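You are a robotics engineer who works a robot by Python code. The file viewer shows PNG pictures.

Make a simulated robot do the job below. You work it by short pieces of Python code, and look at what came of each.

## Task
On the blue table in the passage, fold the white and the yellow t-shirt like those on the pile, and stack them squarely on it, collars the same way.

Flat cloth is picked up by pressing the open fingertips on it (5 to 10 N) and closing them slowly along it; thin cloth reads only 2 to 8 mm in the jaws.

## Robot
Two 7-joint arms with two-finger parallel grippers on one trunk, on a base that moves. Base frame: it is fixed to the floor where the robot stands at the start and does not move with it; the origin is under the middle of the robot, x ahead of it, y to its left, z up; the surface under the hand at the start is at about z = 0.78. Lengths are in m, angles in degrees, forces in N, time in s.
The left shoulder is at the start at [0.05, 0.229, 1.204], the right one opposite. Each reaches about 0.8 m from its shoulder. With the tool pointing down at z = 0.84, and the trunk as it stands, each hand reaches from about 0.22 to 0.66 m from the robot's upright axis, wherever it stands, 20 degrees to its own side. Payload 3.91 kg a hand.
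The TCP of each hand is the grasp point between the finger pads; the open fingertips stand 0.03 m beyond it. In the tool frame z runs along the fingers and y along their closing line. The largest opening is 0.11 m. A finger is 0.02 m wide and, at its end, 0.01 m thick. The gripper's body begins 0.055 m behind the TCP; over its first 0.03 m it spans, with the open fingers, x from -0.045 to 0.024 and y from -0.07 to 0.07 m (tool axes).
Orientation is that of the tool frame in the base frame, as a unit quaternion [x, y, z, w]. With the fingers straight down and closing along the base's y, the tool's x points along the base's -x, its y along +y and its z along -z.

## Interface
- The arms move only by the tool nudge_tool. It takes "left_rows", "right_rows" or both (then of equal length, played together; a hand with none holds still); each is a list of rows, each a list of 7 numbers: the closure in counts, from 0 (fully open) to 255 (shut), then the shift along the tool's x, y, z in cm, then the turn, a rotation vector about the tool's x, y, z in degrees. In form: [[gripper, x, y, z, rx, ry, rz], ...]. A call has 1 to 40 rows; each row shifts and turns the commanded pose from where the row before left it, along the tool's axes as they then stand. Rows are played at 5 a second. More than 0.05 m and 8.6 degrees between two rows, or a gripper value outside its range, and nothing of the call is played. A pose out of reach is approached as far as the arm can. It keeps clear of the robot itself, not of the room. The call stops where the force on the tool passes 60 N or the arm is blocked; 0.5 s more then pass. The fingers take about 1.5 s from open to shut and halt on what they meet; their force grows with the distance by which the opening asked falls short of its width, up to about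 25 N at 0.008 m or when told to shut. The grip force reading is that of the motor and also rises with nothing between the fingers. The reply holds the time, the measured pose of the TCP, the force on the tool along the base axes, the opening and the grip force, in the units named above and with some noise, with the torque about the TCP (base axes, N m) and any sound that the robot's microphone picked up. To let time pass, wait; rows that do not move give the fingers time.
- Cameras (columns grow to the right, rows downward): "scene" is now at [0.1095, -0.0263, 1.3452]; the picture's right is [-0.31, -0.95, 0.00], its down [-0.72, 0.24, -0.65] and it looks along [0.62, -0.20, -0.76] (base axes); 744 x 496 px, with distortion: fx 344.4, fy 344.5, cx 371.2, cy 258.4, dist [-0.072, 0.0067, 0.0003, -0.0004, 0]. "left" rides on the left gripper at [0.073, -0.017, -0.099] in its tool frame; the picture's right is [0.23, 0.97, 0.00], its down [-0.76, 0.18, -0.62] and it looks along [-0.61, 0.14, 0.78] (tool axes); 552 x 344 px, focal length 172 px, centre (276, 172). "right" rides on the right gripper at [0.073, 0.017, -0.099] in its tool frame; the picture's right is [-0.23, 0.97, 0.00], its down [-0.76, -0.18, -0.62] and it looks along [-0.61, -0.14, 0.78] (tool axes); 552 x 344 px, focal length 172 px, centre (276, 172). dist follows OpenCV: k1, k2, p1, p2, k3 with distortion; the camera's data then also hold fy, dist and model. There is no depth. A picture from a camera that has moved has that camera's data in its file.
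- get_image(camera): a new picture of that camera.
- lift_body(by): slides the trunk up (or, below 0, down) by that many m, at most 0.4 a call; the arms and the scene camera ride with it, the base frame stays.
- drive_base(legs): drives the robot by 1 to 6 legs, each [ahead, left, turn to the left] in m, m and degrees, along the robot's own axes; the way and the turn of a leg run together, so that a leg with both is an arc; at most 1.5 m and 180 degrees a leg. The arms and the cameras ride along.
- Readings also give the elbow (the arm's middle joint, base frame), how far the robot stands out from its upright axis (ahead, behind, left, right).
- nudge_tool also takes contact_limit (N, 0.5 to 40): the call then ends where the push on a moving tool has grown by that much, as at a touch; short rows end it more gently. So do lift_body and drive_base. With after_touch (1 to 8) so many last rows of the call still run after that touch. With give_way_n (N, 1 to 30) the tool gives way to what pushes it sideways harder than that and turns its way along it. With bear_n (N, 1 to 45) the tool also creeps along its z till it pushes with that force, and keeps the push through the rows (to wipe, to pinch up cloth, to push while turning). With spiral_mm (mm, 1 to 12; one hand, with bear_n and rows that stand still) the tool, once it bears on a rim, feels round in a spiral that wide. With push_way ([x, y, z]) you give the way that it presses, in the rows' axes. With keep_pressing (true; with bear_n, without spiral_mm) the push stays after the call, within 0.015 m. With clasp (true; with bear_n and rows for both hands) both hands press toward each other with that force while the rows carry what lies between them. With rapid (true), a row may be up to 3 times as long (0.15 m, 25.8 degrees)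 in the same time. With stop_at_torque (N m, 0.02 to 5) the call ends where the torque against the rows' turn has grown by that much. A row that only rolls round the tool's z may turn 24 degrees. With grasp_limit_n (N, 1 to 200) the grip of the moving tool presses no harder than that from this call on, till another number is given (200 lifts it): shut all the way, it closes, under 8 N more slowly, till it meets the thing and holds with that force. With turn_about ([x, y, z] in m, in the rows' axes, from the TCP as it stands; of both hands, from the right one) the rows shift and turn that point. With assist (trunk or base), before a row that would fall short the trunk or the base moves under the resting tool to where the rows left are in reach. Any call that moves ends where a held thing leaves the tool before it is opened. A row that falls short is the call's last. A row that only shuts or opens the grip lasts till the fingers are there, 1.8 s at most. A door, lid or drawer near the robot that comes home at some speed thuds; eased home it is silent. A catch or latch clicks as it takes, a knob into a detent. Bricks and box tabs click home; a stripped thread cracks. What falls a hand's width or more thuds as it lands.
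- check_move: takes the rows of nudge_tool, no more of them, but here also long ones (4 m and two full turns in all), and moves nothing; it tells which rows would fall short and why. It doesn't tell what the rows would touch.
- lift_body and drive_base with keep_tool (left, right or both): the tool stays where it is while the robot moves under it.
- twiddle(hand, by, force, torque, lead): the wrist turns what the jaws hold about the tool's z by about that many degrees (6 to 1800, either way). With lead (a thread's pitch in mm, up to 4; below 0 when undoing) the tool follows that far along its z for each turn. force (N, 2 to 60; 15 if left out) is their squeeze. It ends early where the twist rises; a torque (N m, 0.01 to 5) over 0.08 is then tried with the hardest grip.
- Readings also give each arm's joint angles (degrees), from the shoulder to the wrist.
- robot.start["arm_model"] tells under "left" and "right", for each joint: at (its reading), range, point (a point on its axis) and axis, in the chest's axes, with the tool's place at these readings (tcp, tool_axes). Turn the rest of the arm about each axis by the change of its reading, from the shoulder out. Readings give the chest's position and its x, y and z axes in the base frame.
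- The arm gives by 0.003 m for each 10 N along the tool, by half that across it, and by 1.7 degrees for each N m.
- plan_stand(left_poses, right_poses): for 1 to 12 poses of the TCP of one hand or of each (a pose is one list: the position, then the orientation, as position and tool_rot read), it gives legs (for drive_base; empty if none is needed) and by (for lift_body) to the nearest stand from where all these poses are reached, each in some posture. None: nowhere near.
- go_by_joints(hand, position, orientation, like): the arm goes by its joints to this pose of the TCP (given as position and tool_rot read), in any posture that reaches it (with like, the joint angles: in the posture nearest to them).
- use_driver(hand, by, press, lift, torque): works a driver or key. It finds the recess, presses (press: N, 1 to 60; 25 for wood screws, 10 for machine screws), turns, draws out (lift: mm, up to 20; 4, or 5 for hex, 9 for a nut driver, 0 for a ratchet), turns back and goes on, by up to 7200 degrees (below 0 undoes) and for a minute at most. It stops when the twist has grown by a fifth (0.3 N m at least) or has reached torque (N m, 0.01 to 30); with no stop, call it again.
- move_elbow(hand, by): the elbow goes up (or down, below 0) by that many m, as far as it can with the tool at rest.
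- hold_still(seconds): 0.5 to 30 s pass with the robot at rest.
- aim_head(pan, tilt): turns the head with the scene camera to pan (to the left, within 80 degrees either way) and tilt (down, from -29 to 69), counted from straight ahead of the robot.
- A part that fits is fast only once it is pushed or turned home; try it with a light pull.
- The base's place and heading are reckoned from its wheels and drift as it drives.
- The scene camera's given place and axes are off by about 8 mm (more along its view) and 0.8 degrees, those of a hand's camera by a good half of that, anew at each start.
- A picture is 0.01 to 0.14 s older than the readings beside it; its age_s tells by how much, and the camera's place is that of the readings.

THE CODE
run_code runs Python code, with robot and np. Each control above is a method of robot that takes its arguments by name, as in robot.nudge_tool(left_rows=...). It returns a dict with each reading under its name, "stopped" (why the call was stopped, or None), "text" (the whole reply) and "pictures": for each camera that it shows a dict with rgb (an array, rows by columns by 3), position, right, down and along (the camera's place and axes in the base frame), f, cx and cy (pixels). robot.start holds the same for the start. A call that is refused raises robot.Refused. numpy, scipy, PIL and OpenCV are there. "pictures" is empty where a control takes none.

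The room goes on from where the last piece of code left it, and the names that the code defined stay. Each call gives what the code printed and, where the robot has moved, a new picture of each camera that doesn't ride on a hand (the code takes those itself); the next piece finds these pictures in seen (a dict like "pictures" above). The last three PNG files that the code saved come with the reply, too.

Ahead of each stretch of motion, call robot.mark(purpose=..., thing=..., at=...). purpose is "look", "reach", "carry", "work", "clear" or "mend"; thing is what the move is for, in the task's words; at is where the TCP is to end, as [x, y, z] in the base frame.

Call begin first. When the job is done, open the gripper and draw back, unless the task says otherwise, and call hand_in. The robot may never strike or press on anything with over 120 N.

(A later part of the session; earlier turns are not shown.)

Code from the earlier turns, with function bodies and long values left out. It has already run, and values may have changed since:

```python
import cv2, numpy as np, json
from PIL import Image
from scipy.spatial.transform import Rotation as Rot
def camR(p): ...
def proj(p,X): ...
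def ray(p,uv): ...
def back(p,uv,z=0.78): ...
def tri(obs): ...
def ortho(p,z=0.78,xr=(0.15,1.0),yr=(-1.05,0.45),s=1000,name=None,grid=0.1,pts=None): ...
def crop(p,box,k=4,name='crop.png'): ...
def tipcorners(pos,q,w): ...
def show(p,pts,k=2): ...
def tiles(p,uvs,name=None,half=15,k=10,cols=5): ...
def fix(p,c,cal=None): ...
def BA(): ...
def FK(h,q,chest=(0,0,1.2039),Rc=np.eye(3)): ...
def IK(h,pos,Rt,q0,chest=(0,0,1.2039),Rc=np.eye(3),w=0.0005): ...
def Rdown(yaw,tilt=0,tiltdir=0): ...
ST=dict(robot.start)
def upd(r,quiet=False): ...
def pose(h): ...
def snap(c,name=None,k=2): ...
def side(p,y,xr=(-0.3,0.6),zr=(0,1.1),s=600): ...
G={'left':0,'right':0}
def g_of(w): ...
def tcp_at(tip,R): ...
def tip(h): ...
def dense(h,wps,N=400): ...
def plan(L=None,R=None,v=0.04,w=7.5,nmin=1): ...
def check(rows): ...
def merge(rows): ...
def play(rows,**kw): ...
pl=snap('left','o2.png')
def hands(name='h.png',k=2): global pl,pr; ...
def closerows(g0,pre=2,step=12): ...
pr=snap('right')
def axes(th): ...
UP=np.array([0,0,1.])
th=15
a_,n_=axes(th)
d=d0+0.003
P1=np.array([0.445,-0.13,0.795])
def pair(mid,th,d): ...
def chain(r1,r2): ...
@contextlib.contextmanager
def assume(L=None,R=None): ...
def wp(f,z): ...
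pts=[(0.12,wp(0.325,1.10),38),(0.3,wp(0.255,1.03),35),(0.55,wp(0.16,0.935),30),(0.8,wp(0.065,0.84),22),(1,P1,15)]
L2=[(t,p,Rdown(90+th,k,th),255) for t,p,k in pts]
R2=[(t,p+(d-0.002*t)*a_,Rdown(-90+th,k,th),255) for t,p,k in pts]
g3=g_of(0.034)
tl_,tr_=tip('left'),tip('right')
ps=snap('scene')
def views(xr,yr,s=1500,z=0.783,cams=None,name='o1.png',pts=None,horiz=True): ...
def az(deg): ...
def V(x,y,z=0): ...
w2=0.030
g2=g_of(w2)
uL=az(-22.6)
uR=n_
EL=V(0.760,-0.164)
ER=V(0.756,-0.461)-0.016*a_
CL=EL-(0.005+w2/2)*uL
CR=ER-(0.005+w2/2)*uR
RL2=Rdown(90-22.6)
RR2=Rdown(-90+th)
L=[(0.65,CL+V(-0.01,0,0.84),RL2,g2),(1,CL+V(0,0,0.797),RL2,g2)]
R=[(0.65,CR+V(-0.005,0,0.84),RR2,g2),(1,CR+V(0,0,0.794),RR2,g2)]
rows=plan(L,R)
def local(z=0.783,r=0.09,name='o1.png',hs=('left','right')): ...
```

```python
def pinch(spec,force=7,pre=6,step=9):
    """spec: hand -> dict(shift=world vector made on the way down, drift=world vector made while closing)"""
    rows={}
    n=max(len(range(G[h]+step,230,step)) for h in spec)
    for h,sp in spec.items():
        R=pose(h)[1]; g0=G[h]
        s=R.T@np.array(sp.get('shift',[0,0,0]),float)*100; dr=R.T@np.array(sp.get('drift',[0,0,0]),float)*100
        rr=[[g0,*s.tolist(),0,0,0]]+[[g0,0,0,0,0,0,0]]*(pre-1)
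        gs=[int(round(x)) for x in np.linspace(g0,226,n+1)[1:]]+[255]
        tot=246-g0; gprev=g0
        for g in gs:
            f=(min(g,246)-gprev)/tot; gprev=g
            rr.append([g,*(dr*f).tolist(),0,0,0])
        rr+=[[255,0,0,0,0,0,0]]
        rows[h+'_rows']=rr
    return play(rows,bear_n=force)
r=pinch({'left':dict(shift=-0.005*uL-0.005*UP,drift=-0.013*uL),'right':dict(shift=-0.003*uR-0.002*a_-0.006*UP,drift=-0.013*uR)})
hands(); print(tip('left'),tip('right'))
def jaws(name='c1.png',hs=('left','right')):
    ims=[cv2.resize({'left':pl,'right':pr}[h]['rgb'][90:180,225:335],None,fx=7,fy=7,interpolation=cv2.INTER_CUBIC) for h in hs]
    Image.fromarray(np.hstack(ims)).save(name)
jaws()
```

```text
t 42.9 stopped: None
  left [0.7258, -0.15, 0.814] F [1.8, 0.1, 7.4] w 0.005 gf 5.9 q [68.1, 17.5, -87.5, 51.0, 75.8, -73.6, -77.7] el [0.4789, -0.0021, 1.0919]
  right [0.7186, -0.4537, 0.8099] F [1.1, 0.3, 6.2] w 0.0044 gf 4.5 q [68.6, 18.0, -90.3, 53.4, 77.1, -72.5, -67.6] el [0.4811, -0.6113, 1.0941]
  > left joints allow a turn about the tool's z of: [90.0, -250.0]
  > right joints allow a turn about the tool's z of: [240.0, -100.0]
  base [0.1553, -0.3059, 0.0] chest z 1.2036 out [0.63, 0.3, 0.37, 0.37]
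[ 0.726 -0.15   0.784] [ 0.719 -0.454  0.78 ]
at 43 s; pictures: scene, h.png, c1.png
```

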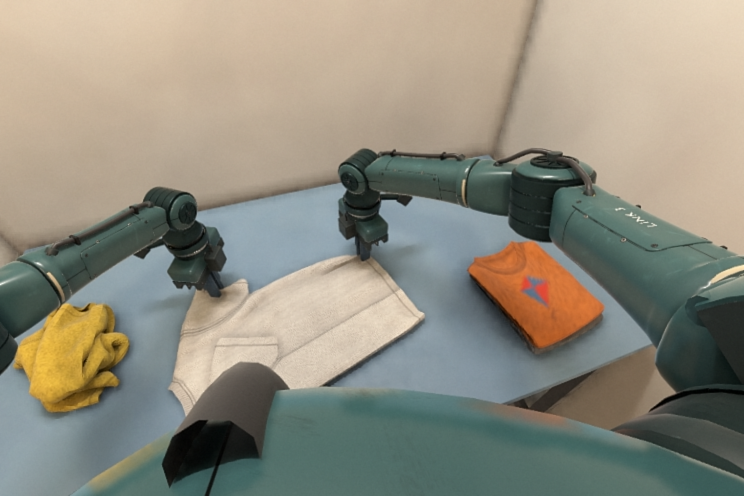

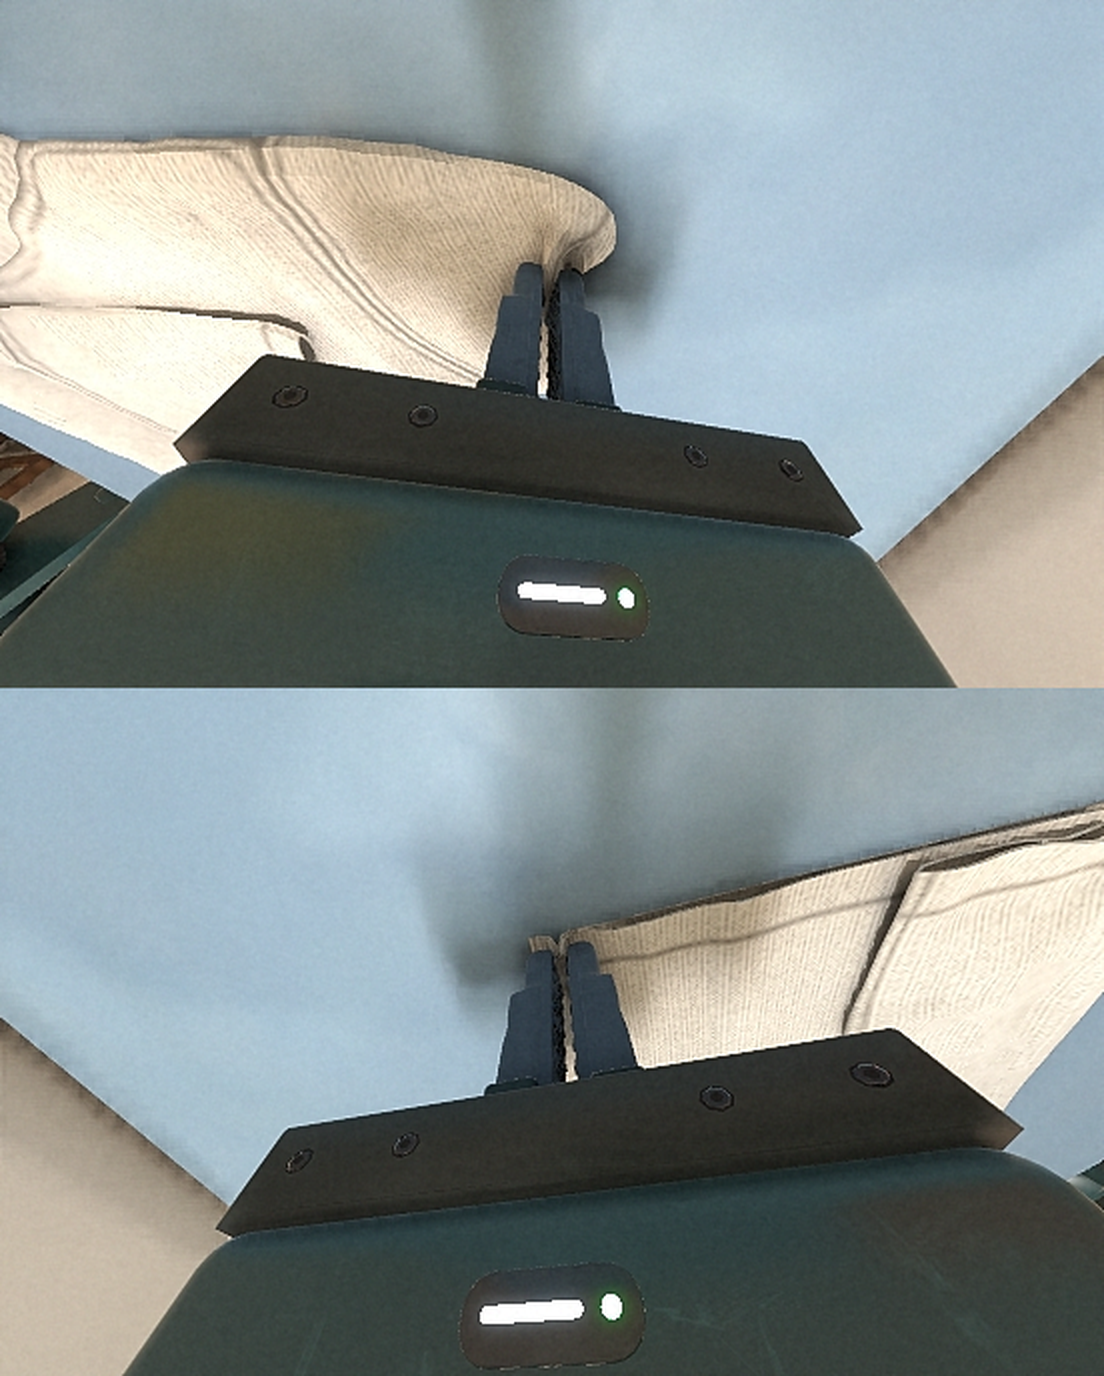

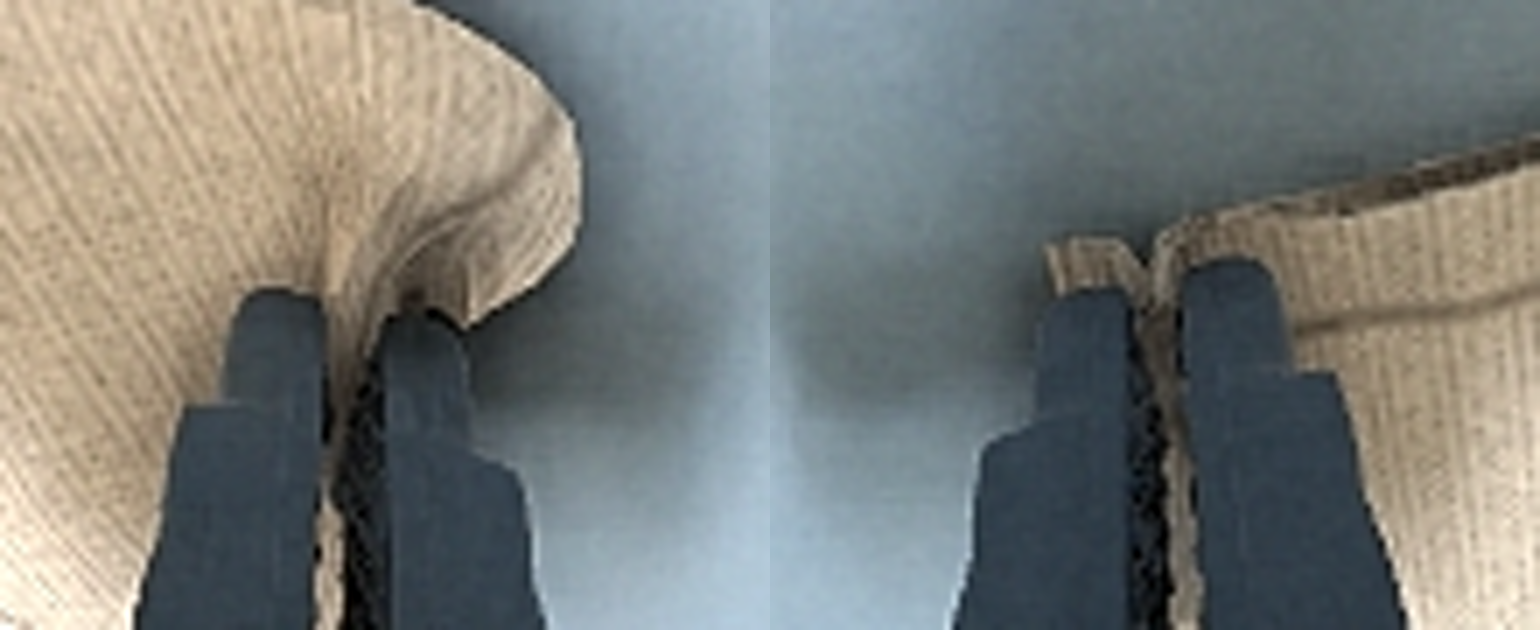

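```python
OL=V(0.42,-0.122); OR=V(0.523,-0.518); Wd=0.168; cb=0.012
def arc(p0,p1,h,ts):
    out=[]
    for t in ts:
        s=(1-np.cos(np.pi*t))/2*0.6+0.4*t
        p=p0+(p1-p0)*s; p[2]=p0[2]+(p1[2]-p0[2])*t+h*np.sin(np.pi*t)**0.9 if t<1 else p1[2]; out.append(p)
    return out
l0,r0=tip('left'),tip('right')
l1=l0-2*((l0-OL)@n_-(Wd+cb/2))*n_; l1[2]=0.803
r1=r0-2*((r0-OR)@n_-(Wd+cb/2))*n_; r1[2]=0.797
print(l1,r1)
ts=np.linspace(0,1,9)[1:]
L=[(t,p,Rdown(67.4+75*t,20*t,-22.6+75*t),255) for t,p in zip(ts,arc(l0,l1,0.075,ts))]
R=[(t,p,Rdown(-90+th,28*t,th),255) for t,p in zip(ts,arc(r0,r1,0.028,ts))]
rows=plan(L,R,v=0.022,w=6); t=check(rows)
if 'every row' in t:
    robot.mark(purpose='work',thing='white t-shirt',at=tcp_at(l1,L[-1][2]).tolist())
    play(rows); hands(); ps=snap('scene'); views((0.35,0.85),(-0.6,0.0),s=1800,cams=(ps,),name='o2.png')
```

```text
[ 0.505 -0.209  0.803] [ 0.658 -0.47   0.797]
CHECK n= 15 every row is in reach
t 46.3 stopped: None
  left [0.4973, -0.2163, 0.8279] F [0.3, -0.2, 0.8] w 0.0046 gf 4.0 q [55.7, 23.8, -93.2, 111.2, 42.3, -102.0, 51.0] el [0.439, 0.0298, 1.0378]
  right [0.6424, -0.4746, 0.8194] F [-0.5, 0.3, 0.4] w 0.0044 gf 4.0 q [60.8, 44.4, -92.6, 101.1, 39.8, -54.7, -32.3] el [0.4059, -0.7378, 1.0881]
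  > left joints allow a turn about the tool's z of: [250.0, -140.0]
  > right joints allow a turn about the tool's z of: [270.0, -180.0]
  base [0.1552, -0.306, 0.0] chest z 1.2036 out [0.53, 0.3, 0.39, 0.5]
at 46 s; pictures: scene, h.png, o2.png
```

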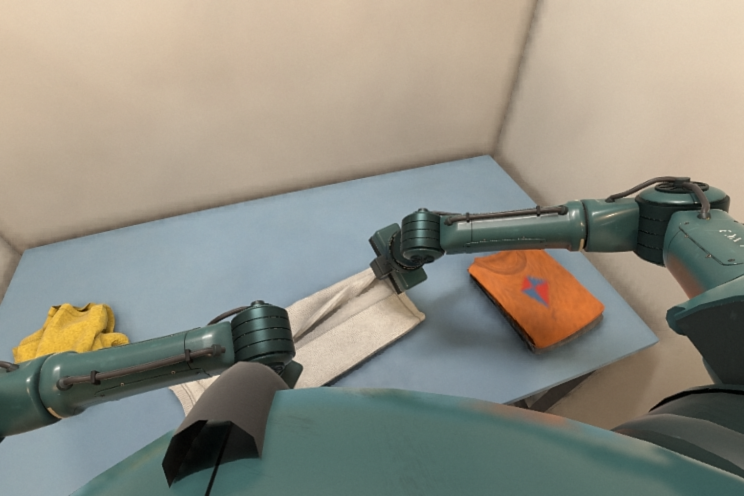

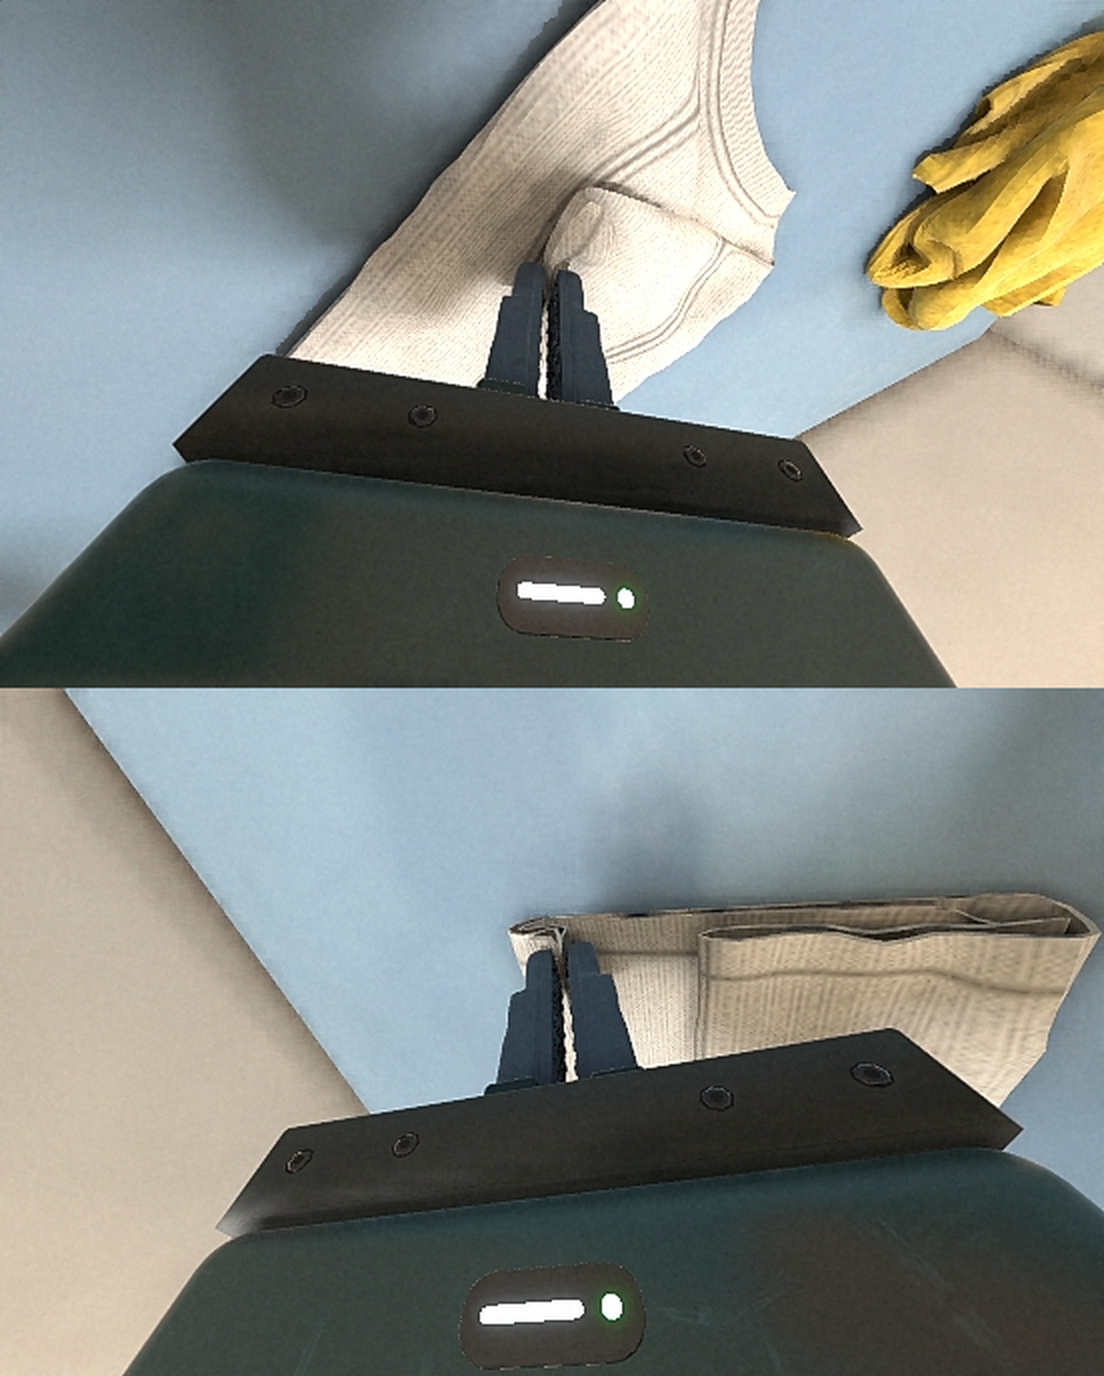

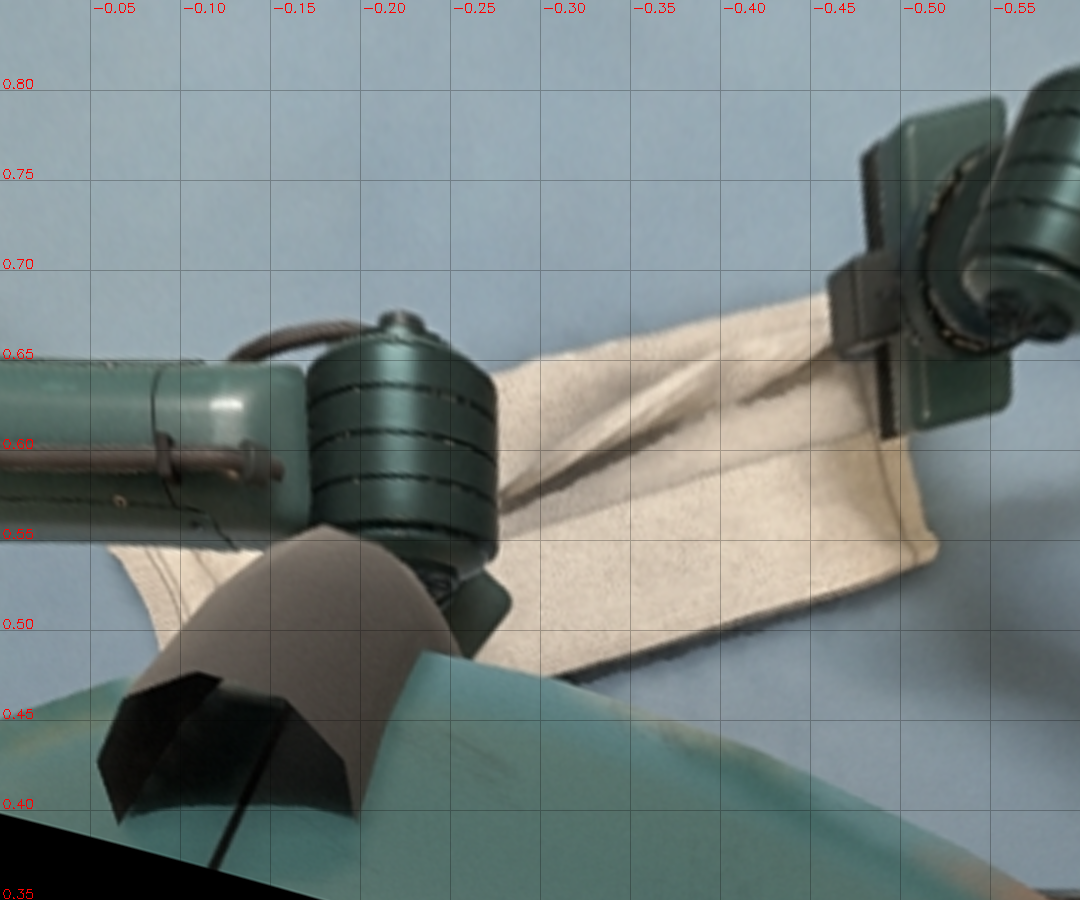

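```python
robot.mark(purpose='clear',thing='white t-shirt',at=(tip('left')+[0,0,0.05]).tolist())
g4=g_of(0.028)
def wrow(h,g,dv): return [g,*(pose(h)[1].T@np.array(dv,float)*100).tolist(),0,0,0]
uL2=az(52.4)
play({'left_rows':[wrow('left',g4,-0.004*uL2+0.002*UP),wrow('left',g4,-0.004*uL2+0.002*UP),wrow('left',g4,[0,0,0])],'right_rows':[wrow('right',g4,-0.004*n_+0.003*UP),wrow('right',g4,-0.004*n_+0.003*UP),wrow('right',g4,[0,0,0])]})
hands(); jaws()
```

```text
t 47.2 stopped: None
  left [0.4934, -0.2233, 0.8316] F [0.0, -0.2, 1.0] w 0.0275 gf 0.2 q [55.7, 22.6, -93.0, 111.5, 42.6, -103.1, 51.8] el [0.441, 0.0239, 1.0369]
  right [0.6344, -0.4759, 0.8254] F [-0.3, 0.4, -0.1] w 0.0286 gf 0.0 q [62.0, 45.7, -94.0, 103.6, 39.5, -55.2, -30.7] el [0.404, -0.743, 1.0941]
  > left joints allow a turn about the tool's z of: [250.0, -140.0]
  > right joints allow a turn about the tool's z of: [270.0, -180.0]
  base [0.1552, -0.3059, 0.0] chest z 1.2037 out [0.53, 0.3, 0.38, 0.5]
at 47 s; pictures: scene, h.png, c1.png
```

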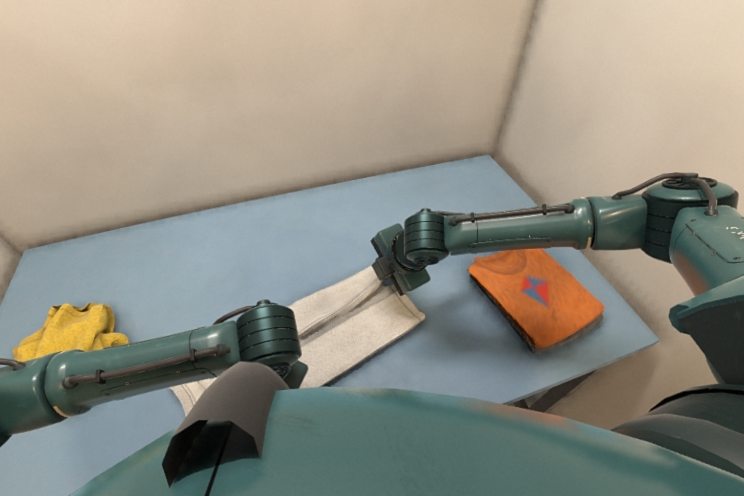

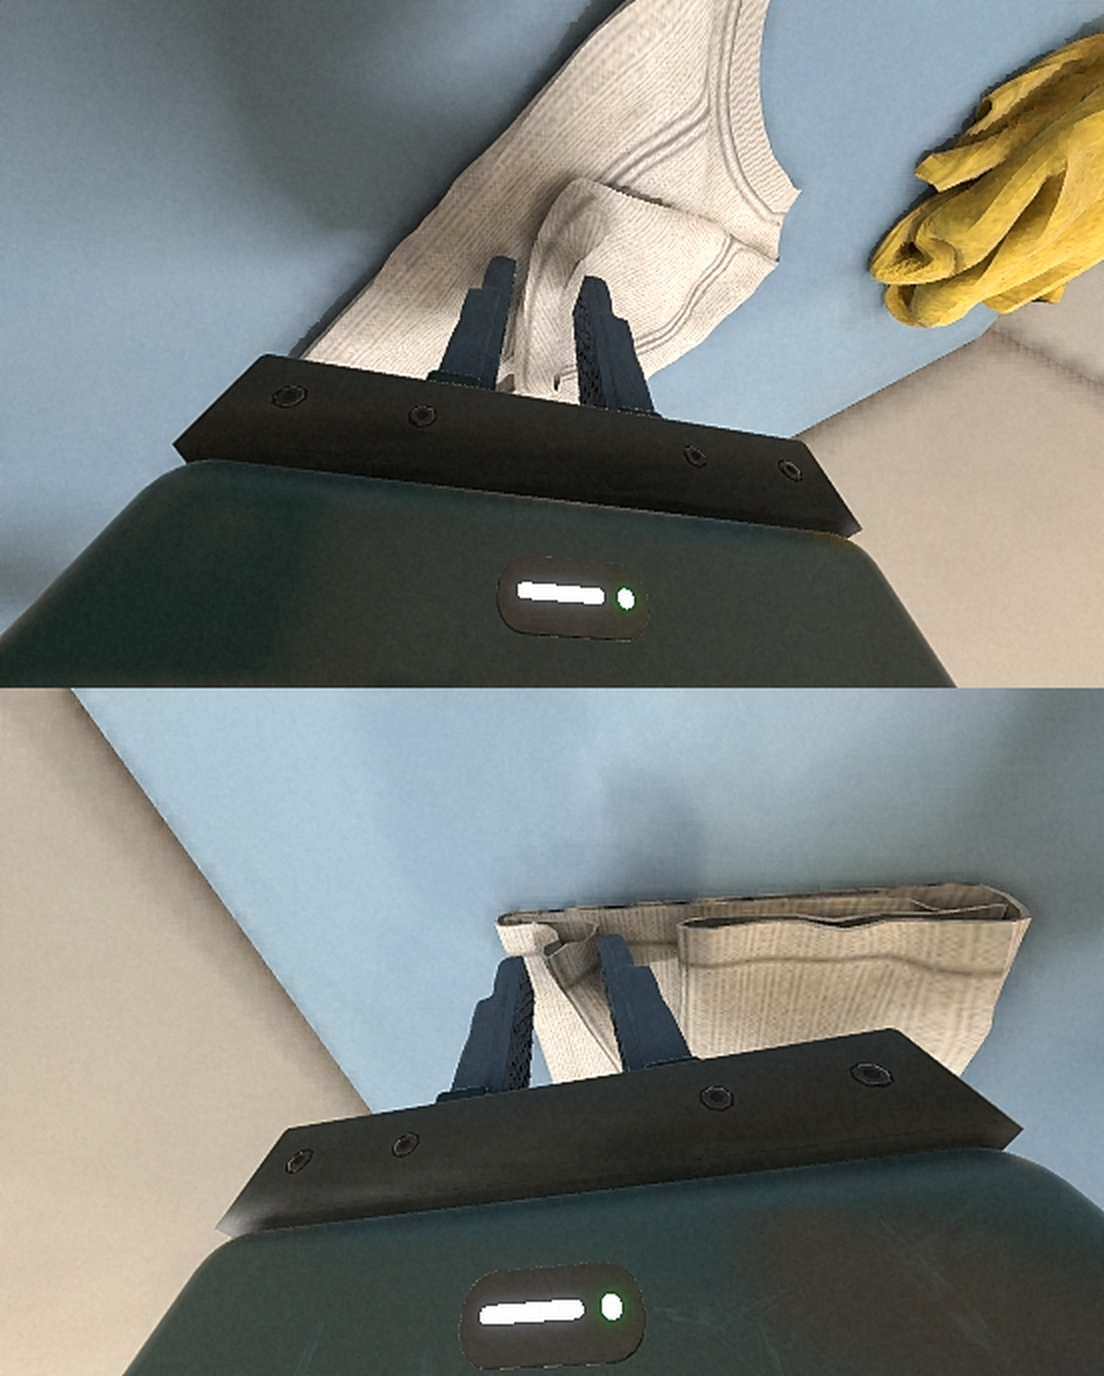

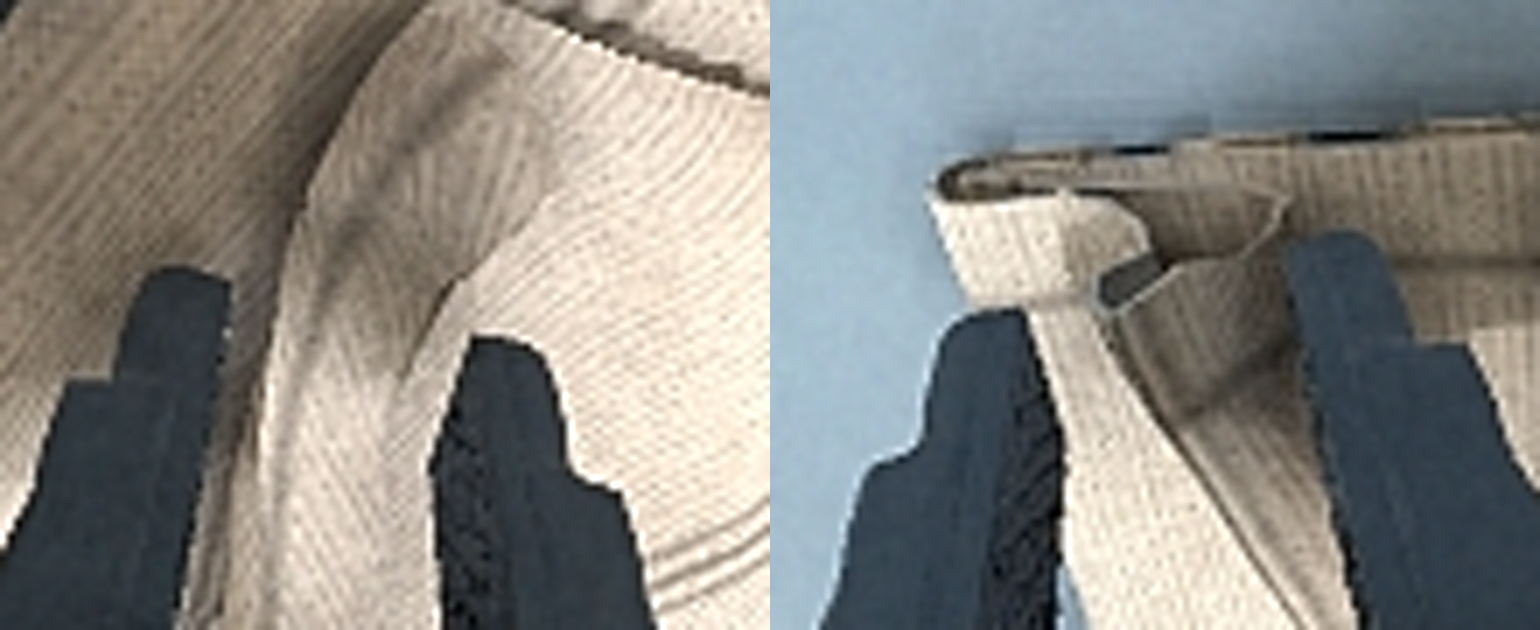

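```python
l0,r0=tip('left'),tip('right'); print(l0,r0)
def at(p,z): q=np.array(p,float); q[2]=z; return q
RLb=Rdown(142.4,-6,52.4); RRb=Rdown(-90+th,-10,th)
L=[(0.25,at(l0+0.004*uL2,0.798),RLb,g4),(0.5,at(l0-0.04*uL2,0.799),RLb,g4),(0.7,at(l0-0.045*uL2,0.85),Rdown(140),g4),(1,V(0.53,-0.19,0.95),Rdown(125),g4)]
R=[(0.25,at(r0+0.004*n_,0.7915),RRb,g4),(0.5,at(r0-0.048*n_,0.793),RRb,g4),(0.7,at(r0-0.052*n_,0.845),Rdown(-75),g4),(1,V(0.58,-0.52,0.93),Rdown(-75),g4)]
rows=plan(L,R,v=0.025); t=check(rows)
if 'every row' in t:
    robot.mark(purpose='work',thing='white t-shirt',at=(at(r0-0.048*n_,0.823)).tolist())
    play(rows); hands(); ps=snap('scene'); views((0.35,0.85),(-0.6,0.0),s=1400,cams=(pl,pr)); views((0.35,0.85),(-0.6,0.0),s=1800,cams=(ps,),name='o2.png')
```

```text
[ 0.499 -0.215  0.803] [ 0.648 -0.472  0.799]
CHECK n= 16 every row is in reach
t 51.4 stopped: None
  left [0.5288, -0.1902, 0.9813] F [0.2, -0.2, 0.2] w 0.0275 gf 0.1 q [69.0, 36.7, -72.5, 117.8, 77.1, -101.4, 22.3] el [0.4431, 0.0931, 1.1151]
  right [0.5799, -0.5206, 0.9599] F [0.0, -0.4, -0.6] w 0.0286 gf 0.0 q [81.0, 51.5, -88.7, 109.9, 82.6, -86.7, -46.5] el [0.4069, -0.7648, 1.1701]
  > left joints allow a turn about the tool's z of: [190.0, -150.0]
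  > right joints allow a turn about the tool's z of: [220.0, -120.0]
  base [0.1552, -0.306, 0.0] chest z 1.2026 out [0.49, 0.3, 0.46, 0.52]
at 51 s; pictures: scene, h.png, o1.png, o2.png
```

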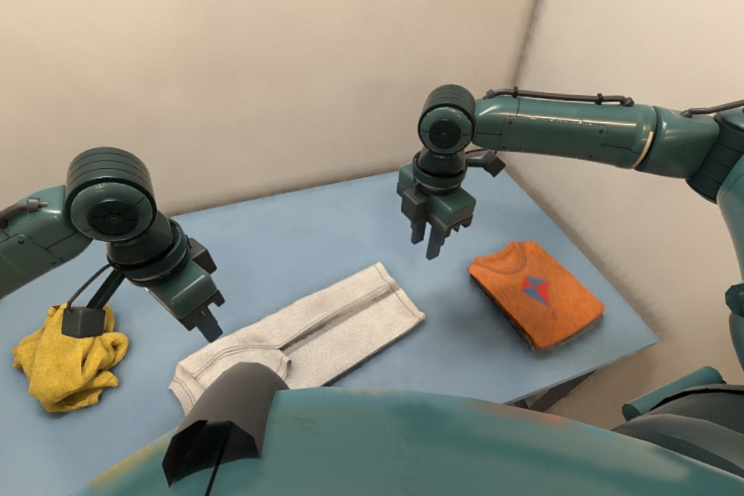

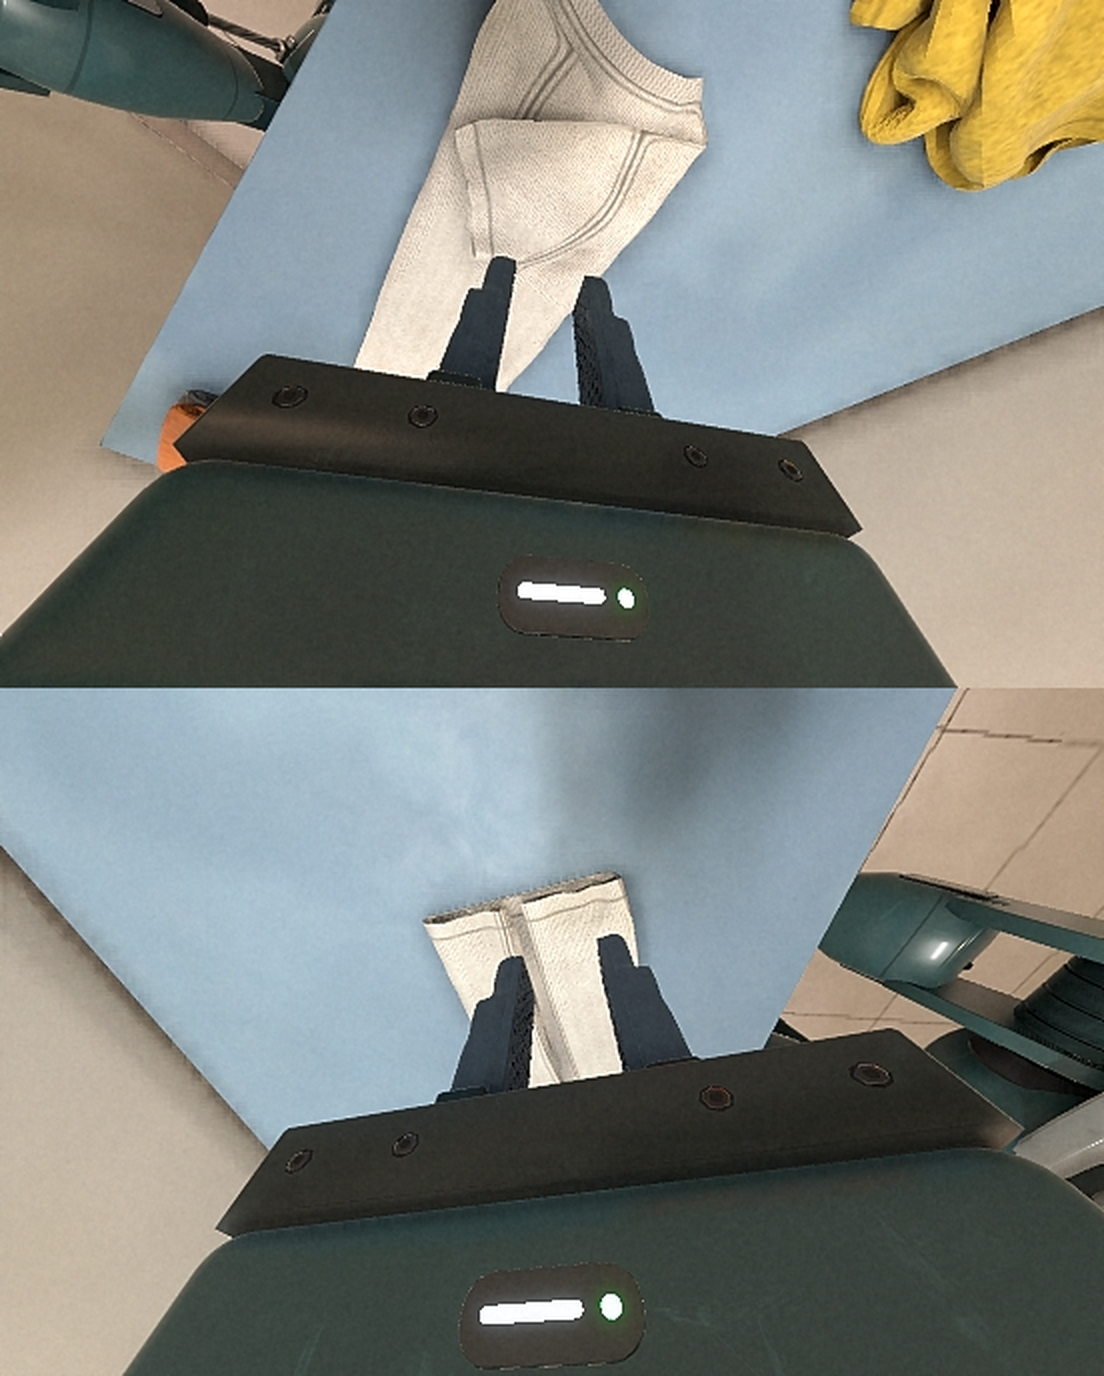

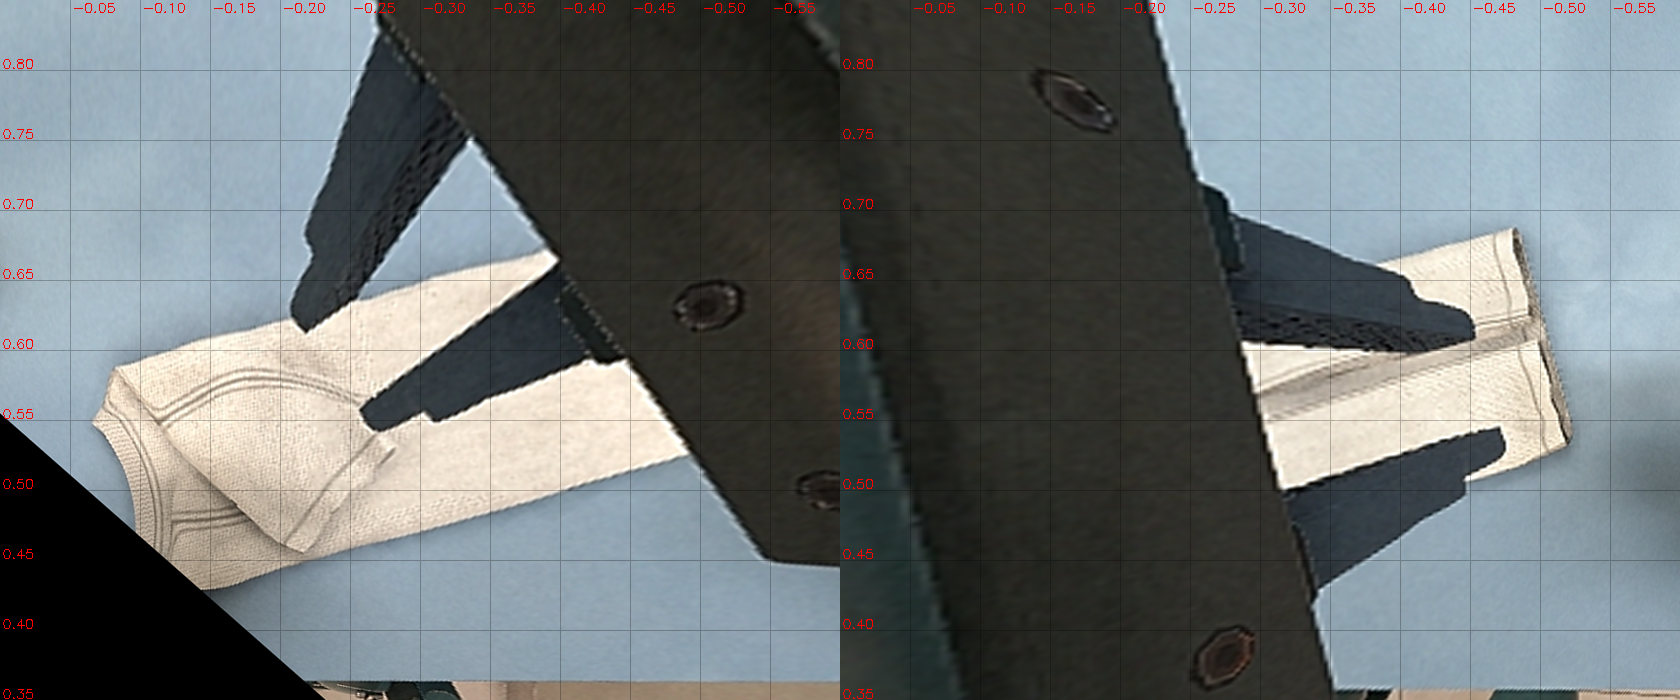

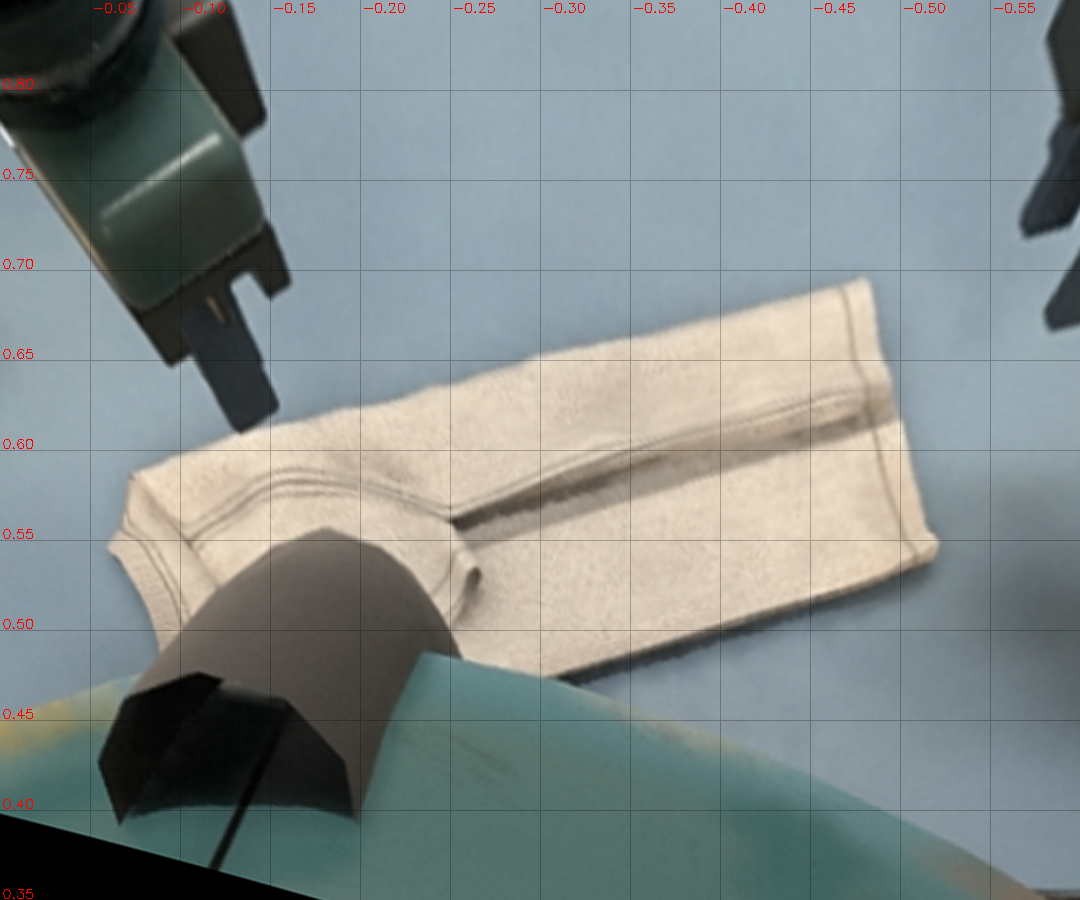

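```python
w3=0.036; g5=g_of(w3)
dLR=V(0.011,0.0)   # the left arm reads x about 11 mm larger than the right
HF=V(0.687,-0.482); HN=V(0.532,-0.521)
SL=HF+dLR-0.022*n_-(0.007+w3/2)*a_; SR=HN+0.022*n_-(0.007+w3/2)*a_
def Rf(t,ta=0): return Rot.from_rotvec(n_*np.radians(ta)).as_matrix()@Rdown(th,t,th)
def Rn(t,ta=0): return Rot.from_rotvec(n_*np.radians(ta)).as_matrix()@Rdown(th+180,t,th)
def tryplan(tf0,tn0,tf1,tn1):
    LA=[(0.35,V(0.62,-0.31,0.93),Rdown(75,5,th),g5),(0.8,at(SL,0.85),Rf(tf0),g5),(1,at(SL,0.805),Rf(tf0),g5)]
    RA=[(0.35,V(0.56,-0.52,0.90),Rdown(-115,tn0/2,th),g5),(0.8,at(SR,0.84),Rn(tn0),g5),(1,at(SR,0.802),Rn(tn0),g5)]
    rA=plan(LA,RA,v=0.045,w=8)
    l0=at(SL-0.014*a_,0.788); r0=at(SR-0.014*a_,0.785); ts=np.linspace(0,1,9)[1:]
    LB=[(t,p,Rf(tf0+(tf1-tf0)*t),g5) for t,p in zip(ts,arc(l0,at(l0-0.37*a_,0.805),0.11,ts))]
    RB=[(t,p,Rn(tn0+(tn1-tn0)*t),g5) for t,p in zip(ts,arc(r0,at(r0-0.37*a_,0.802),0.11,ts))]
    with assume(LA,RA): rB=plan(LB,RB,v=0.045)
    print(len(rA['left_rows'])); check(chain(rA,rB)); return LA,RA,rA
print(Rf(0,10)[:,2]@a_)
for cfg in ((15,30,-10,10),(12,25,-15,5),(18,38,-20,5)): print(cfg); tryplan(*cfg)
```

```text
-0.17364817766693033
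(15, 30, -10, 10)
16
CHECK n= 28 left hand would fall short: row 14, 15, 16 (row 14: joint 2 at its end (1 is at the shoulder); short by 0.009 m and 4.0 degrees; another posture of the arm reaches the last pose; with assist the robot looks for a place from which the rows are in reach)
(12, 25, -15, 5)
16
CHECK n= 28 left hand would fall short: row 14, 15, 16 (row 14: joint 2 at its end (1 is at the shoulder); short by 0.012 m and 6.0 degrees; another posture of the arm reaches the last pose; with assist the robot looks for a place from which the rows are in reach)
(18, 38, -20, 5)
16
CHECK n= 28 left hand would fall short: row 14, 15, 16 (row 14: joint 2 at its end (1 is at the shoulder); short by 0.006 m and 3.0 degrees; another posture of the arm reaches the last pose; with assist the robot looks for a place from which the rows are in reach)
at 51 s; pictures: scene
```

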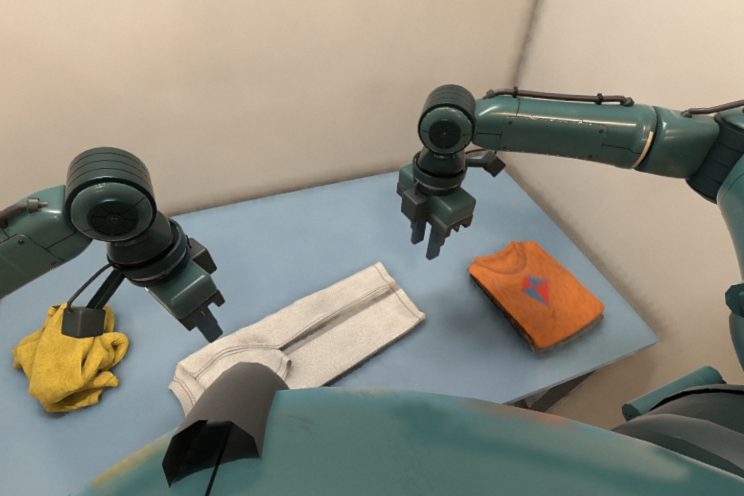

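```python
def PQ(tipp,R): return tcp_at(tipp,R).tolist()+Rot.from_matrix(R).as_quat().tolist()
print(robot.plan_stand(left_poses=[PQ(at(SL,0.785),Rf(5)),PQ(at(SL-0.385*a_,0.8),Rf(-10))],right_poses=[PQ(at(SR,0.785),Rn(20)),PQ(at(SR-0.385*a_,0.8),Rn(10))])['text'])
def chest_at(x,y,hd,z=1.2035):
    return np.array([x,y,z]),Rot.from_euler('z',hd,degrees=True).as_matrix()
def track(h,wps,c,Rc,q=None,show=True):
    q=np.array(ST[h+'_joint angles'] if q is None else q,float); out=[]
    for p,R in wps:
        q,e=IK(h,tcp_at(p,R),R,q,c,Rc,w=0.001); el=FK(h,q,c,Rc)[2][3]
        if show: print('  ',h,np.round(p,3),'err %.2f'%e,np.round(q).astype(int),'elbow',el)
    return q
for base in ((0.15,-0.306,-15),(0.15,-0.33,-15)):
    c,Rc=chest_at(*base); print(base)
    track('left',[(V(0.62,-0.31,0.93),Rdown(75)),(at(SL,0.785),Rf(3)),(at(SL-0.19*a_,0.9),Rf(-3)),(at(SL-0.385*a_,0.8),Rf(-10))],c,Rc)
    track('right',[(V(0.56,-0.52,0.9),Rdown(-115)),(at(SR,0.785),Rn(18)),(at(SR-0.19*a_,0.9),Rn(12)),(at(SR-0.385*a_,0.8),Rn(5))],c,Rc)
```

```text
legs: None
by: None
(0.15, -0.306, -15)
   left [ 0.62 -0.31  0.93] err 0.00 [ 72  33 -76 100  76 -96 -25] elbow [ 0.547 -0.019  1.124]
   left [ 0.67  -0.464  0.785] err 0.00 [ 67  -4 -89  44  69 -75 -99] elbow [ 0.521 -0.212  1.085]
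   left [ 0.621 -0.28   0.9  ] err 0.00 [ 73  38 -83 100  79 -89 -89] elbow [0.54  0.009 1.131]
   left [ 0.571 -0.092  0.8  ] err 0.00 [  60   68  -89  106   81  -71 -111] elbow [0.444 0.141 1.135]
   right [ 0.56 -0.52  0.9 ] err 0.00 [ 77  31 -89  98  79 -86 -12] elbow [ 0.364 -0.746  1.144]
   right [ 0.547 -0.491  0.785] err 0.00 [ 52  34 -83 105  43 -70  44] elbow [ 0.303 -0.747  1.039]
   right [ 0.498 -0.308  0.9  ] err 0.00 [ 60   3 -81 107  51 -99  66] elbow [ 0.401 -0.608  1.051]
   right [ 0.447 -0.119  0.8  ] err 4.46 [ 43 -20 -90  79  39 -90  66] elbow [ 0.359 -0.47   0.995]
(0.15, -0.33, -15)
   left [ 0.62 -0.31  0.93] err 0.00 [ 71  37 -76 103  76 -96 -27] elbow [ 0.541 -0.021  1.124]
   left [ 0.67  -0.464  0.785] err 0.00 [ 67   2 -89  52  68 -76 -97] elbow [ 0.531 -0.206  1.082]
   left [ 0.621 -0.28   0.9  ] err 0.00 [ 73  42 -83 102  80 -88 -91] elbow [0.532 0.006 1.134]
   left [ 0.571 -0.092  0.8  ] err 0.00 [  60   71  -89  106   82  -70 -115] elbow [0.433 0.128 1.143]
   right [ 0.56 -0.52  0.9 ] err 0.00 [ 77  27 -89  98  78 -87  -9] elbow [ 0.375 -0.756  1.141]
   right [ 0.547 -0.491  0.785] err 0.00 [ 52  30 -84 105  42 -72  47] elbow [ 0.314 -0.756  1.033]
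   right [ 0.498 -0.308  0.9  ] err 0.00 [  59   -1  -82  104   50 -100   66] elbow [ 0.404 -0.608  1.048]
   right [ 0.447 -0.119  0.8  ] err 6.44 [ 42 -20 -90  79  37 -88  66] elbow [ 0.355 -0.493  0.992]
at 51 s; pictures: scene
```

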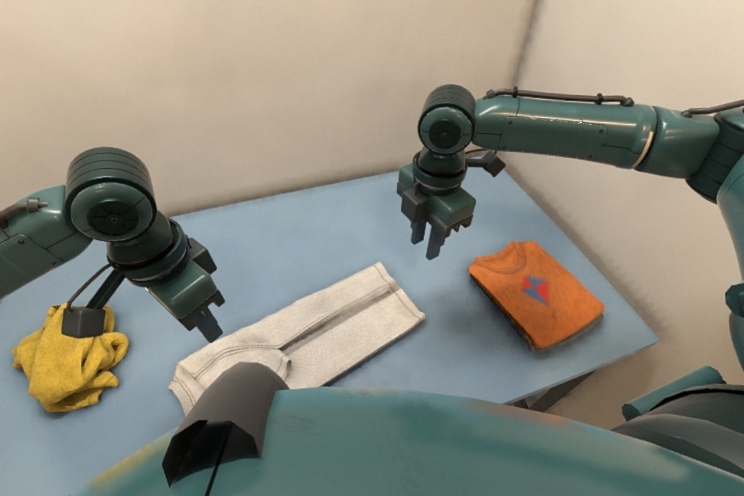

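```python
def err(h,wps,c,Rc):
    q=np.array(ST[h+'_joint angles'],float); es=[]
    for p,R in wps:
        q,e=IK(h,tcp_at(p,R),R,q,c,Rc,w=0.001); es.append(round(e,2))
    return es,np.round(q[1])
for base in ((0.15,-0.306,-6),(0.15,-0.306,-9),(0.15,-0.33,-5),(0.15,-0.29,-12),(0.15,-0.35,0),(0.15,-0.28,-15)):
    c,Rc=chest_at(*base)
    print(base,[err('left',[(at(SL,0.785),Rf(t))],c,Rc) for t in (3,8,12)],[err('right',[(at(SR-0.345*a_,0.8),Rn(t))],c,Rc) for t in (3,10)],err('right',[(at(SR-0.39*a_,0.8),Rn(3,12))],c,Rc))
```

```text
(0.15, -0.306, -6) [([np.float64(0.89)], np.float64(-20.0)), ([np.float64(0.33)], np.float64(-20.0)), ([np.float64(0.0)], np.float64(-20.0))] [([np.float64(0.0)], np.float64(-16.0)), ([np.float64(0.0)], np.float64(-14.0))] ([np.float64(0.0)], np.float64(-16.0))
(0.15, -0.306, -9) [([np.float64(0.0)], np.float64(-17.0)), ([np.float64(0.0)], np.float64(-15.0)), ([np.float64(0.0)], np.float64(-14.0))] [([np.float64(0.0)], np.float64(-19.0)), ([np.float64(0.0)], np.float64(-17.0))] ([np.float64(0.0)], np.float64(-19.0))
(0.15, -0.33, -5) [([np.float64(0.0)], np.float64(-19.0)), ([np.float64(0.0)], np.float64(-16.0)), ([np.float64(0.0)], np.float64(-15.0))] [([np.float64(0.0)], np.float64(-20.0)), ([np.float64(0.0)], np.float64(-18.0))] ([np.float64(0.0)], np.float64(-20.0))
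(0.15, -0.29, -12) [([np.float64(0.0)], np.float64(-16.0)), ([np.float64(0.0)], np.float64(-13.0)), ([np.float64(0.0)], np.float64(-13.0))] [([np.float64(0.0)], np.float64(-18.0)), ([np.float64(0.0)], np.float64(-16.0))] ([np.float64(0.0)], np.float64(-18.0))
(0.15, -0.35, 0) [([np.float64(0.7)], np.float64(-20.0)), ([np.float64(0.07)], np.float64(-20.0)), ([np.float64(0.0)], np.float64(-19.0))] [([np.float64(0.0)], np.float64(-19.0)), ([np.float64(0.0)], np.float64(-17.0))] ([np.float64(0.0)], np.float64(-19.0))
(0.15, -0.28, -15) [([np.float64(0.0)], np.float64(-12.0)), ([np.float64(0.0)], np.float64(-10.0)), ([np.float64(0.0)], np.float64(-10.0))] [([np.float64(0.0)], np.float64(-19.0)), ([np.float64(0.0)], np.float64(-17.0))] ([np.float64(0.0)], np.float64(-19.0))
at 51 s; pictures: none, as the robot has not moved
```

```python
robot.mark(purpose='reach',thing='white t-shirt',at=at(SR,0.815).tolist())
r=upd(robot.drive_base(legs=[[-0.002,0.012,-11]]))
hands(); ps=snap('scene'); views((0.35,0.85),(-0.6,0.0),s=1400,cams=(pl,pr)); _=ortho(ps,z=0.783,name='o2.png')
```

```text
t 52.6 stopped: None
  left [0.5433, -0.2511, 0.981] F [-0.1, 0.0, 0.0] w 0.0275 gf 0.1 q [69.0, 36.7, -72.5, 117.8, 77.1, -101.5, 22.3] el [0.513, 0.0429, 1.1151]
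  right [0.5313, -0.5852, 0.9597] F [-0.5, 0.1, 0.0] w 0.0286 gf 0.1 q [81.0, 51.5, -88.6, 109.8, 82.7, -86.7, -46.5] el [0.315, -0.7931, 1.1701]
  base [0.1484, -0.299, -10.9] chest z 1.2023 out [0.49, 0.3, 0.46, 0.52]
at 53 s; pictures: scene, h.png, o1.png, o2.png
```

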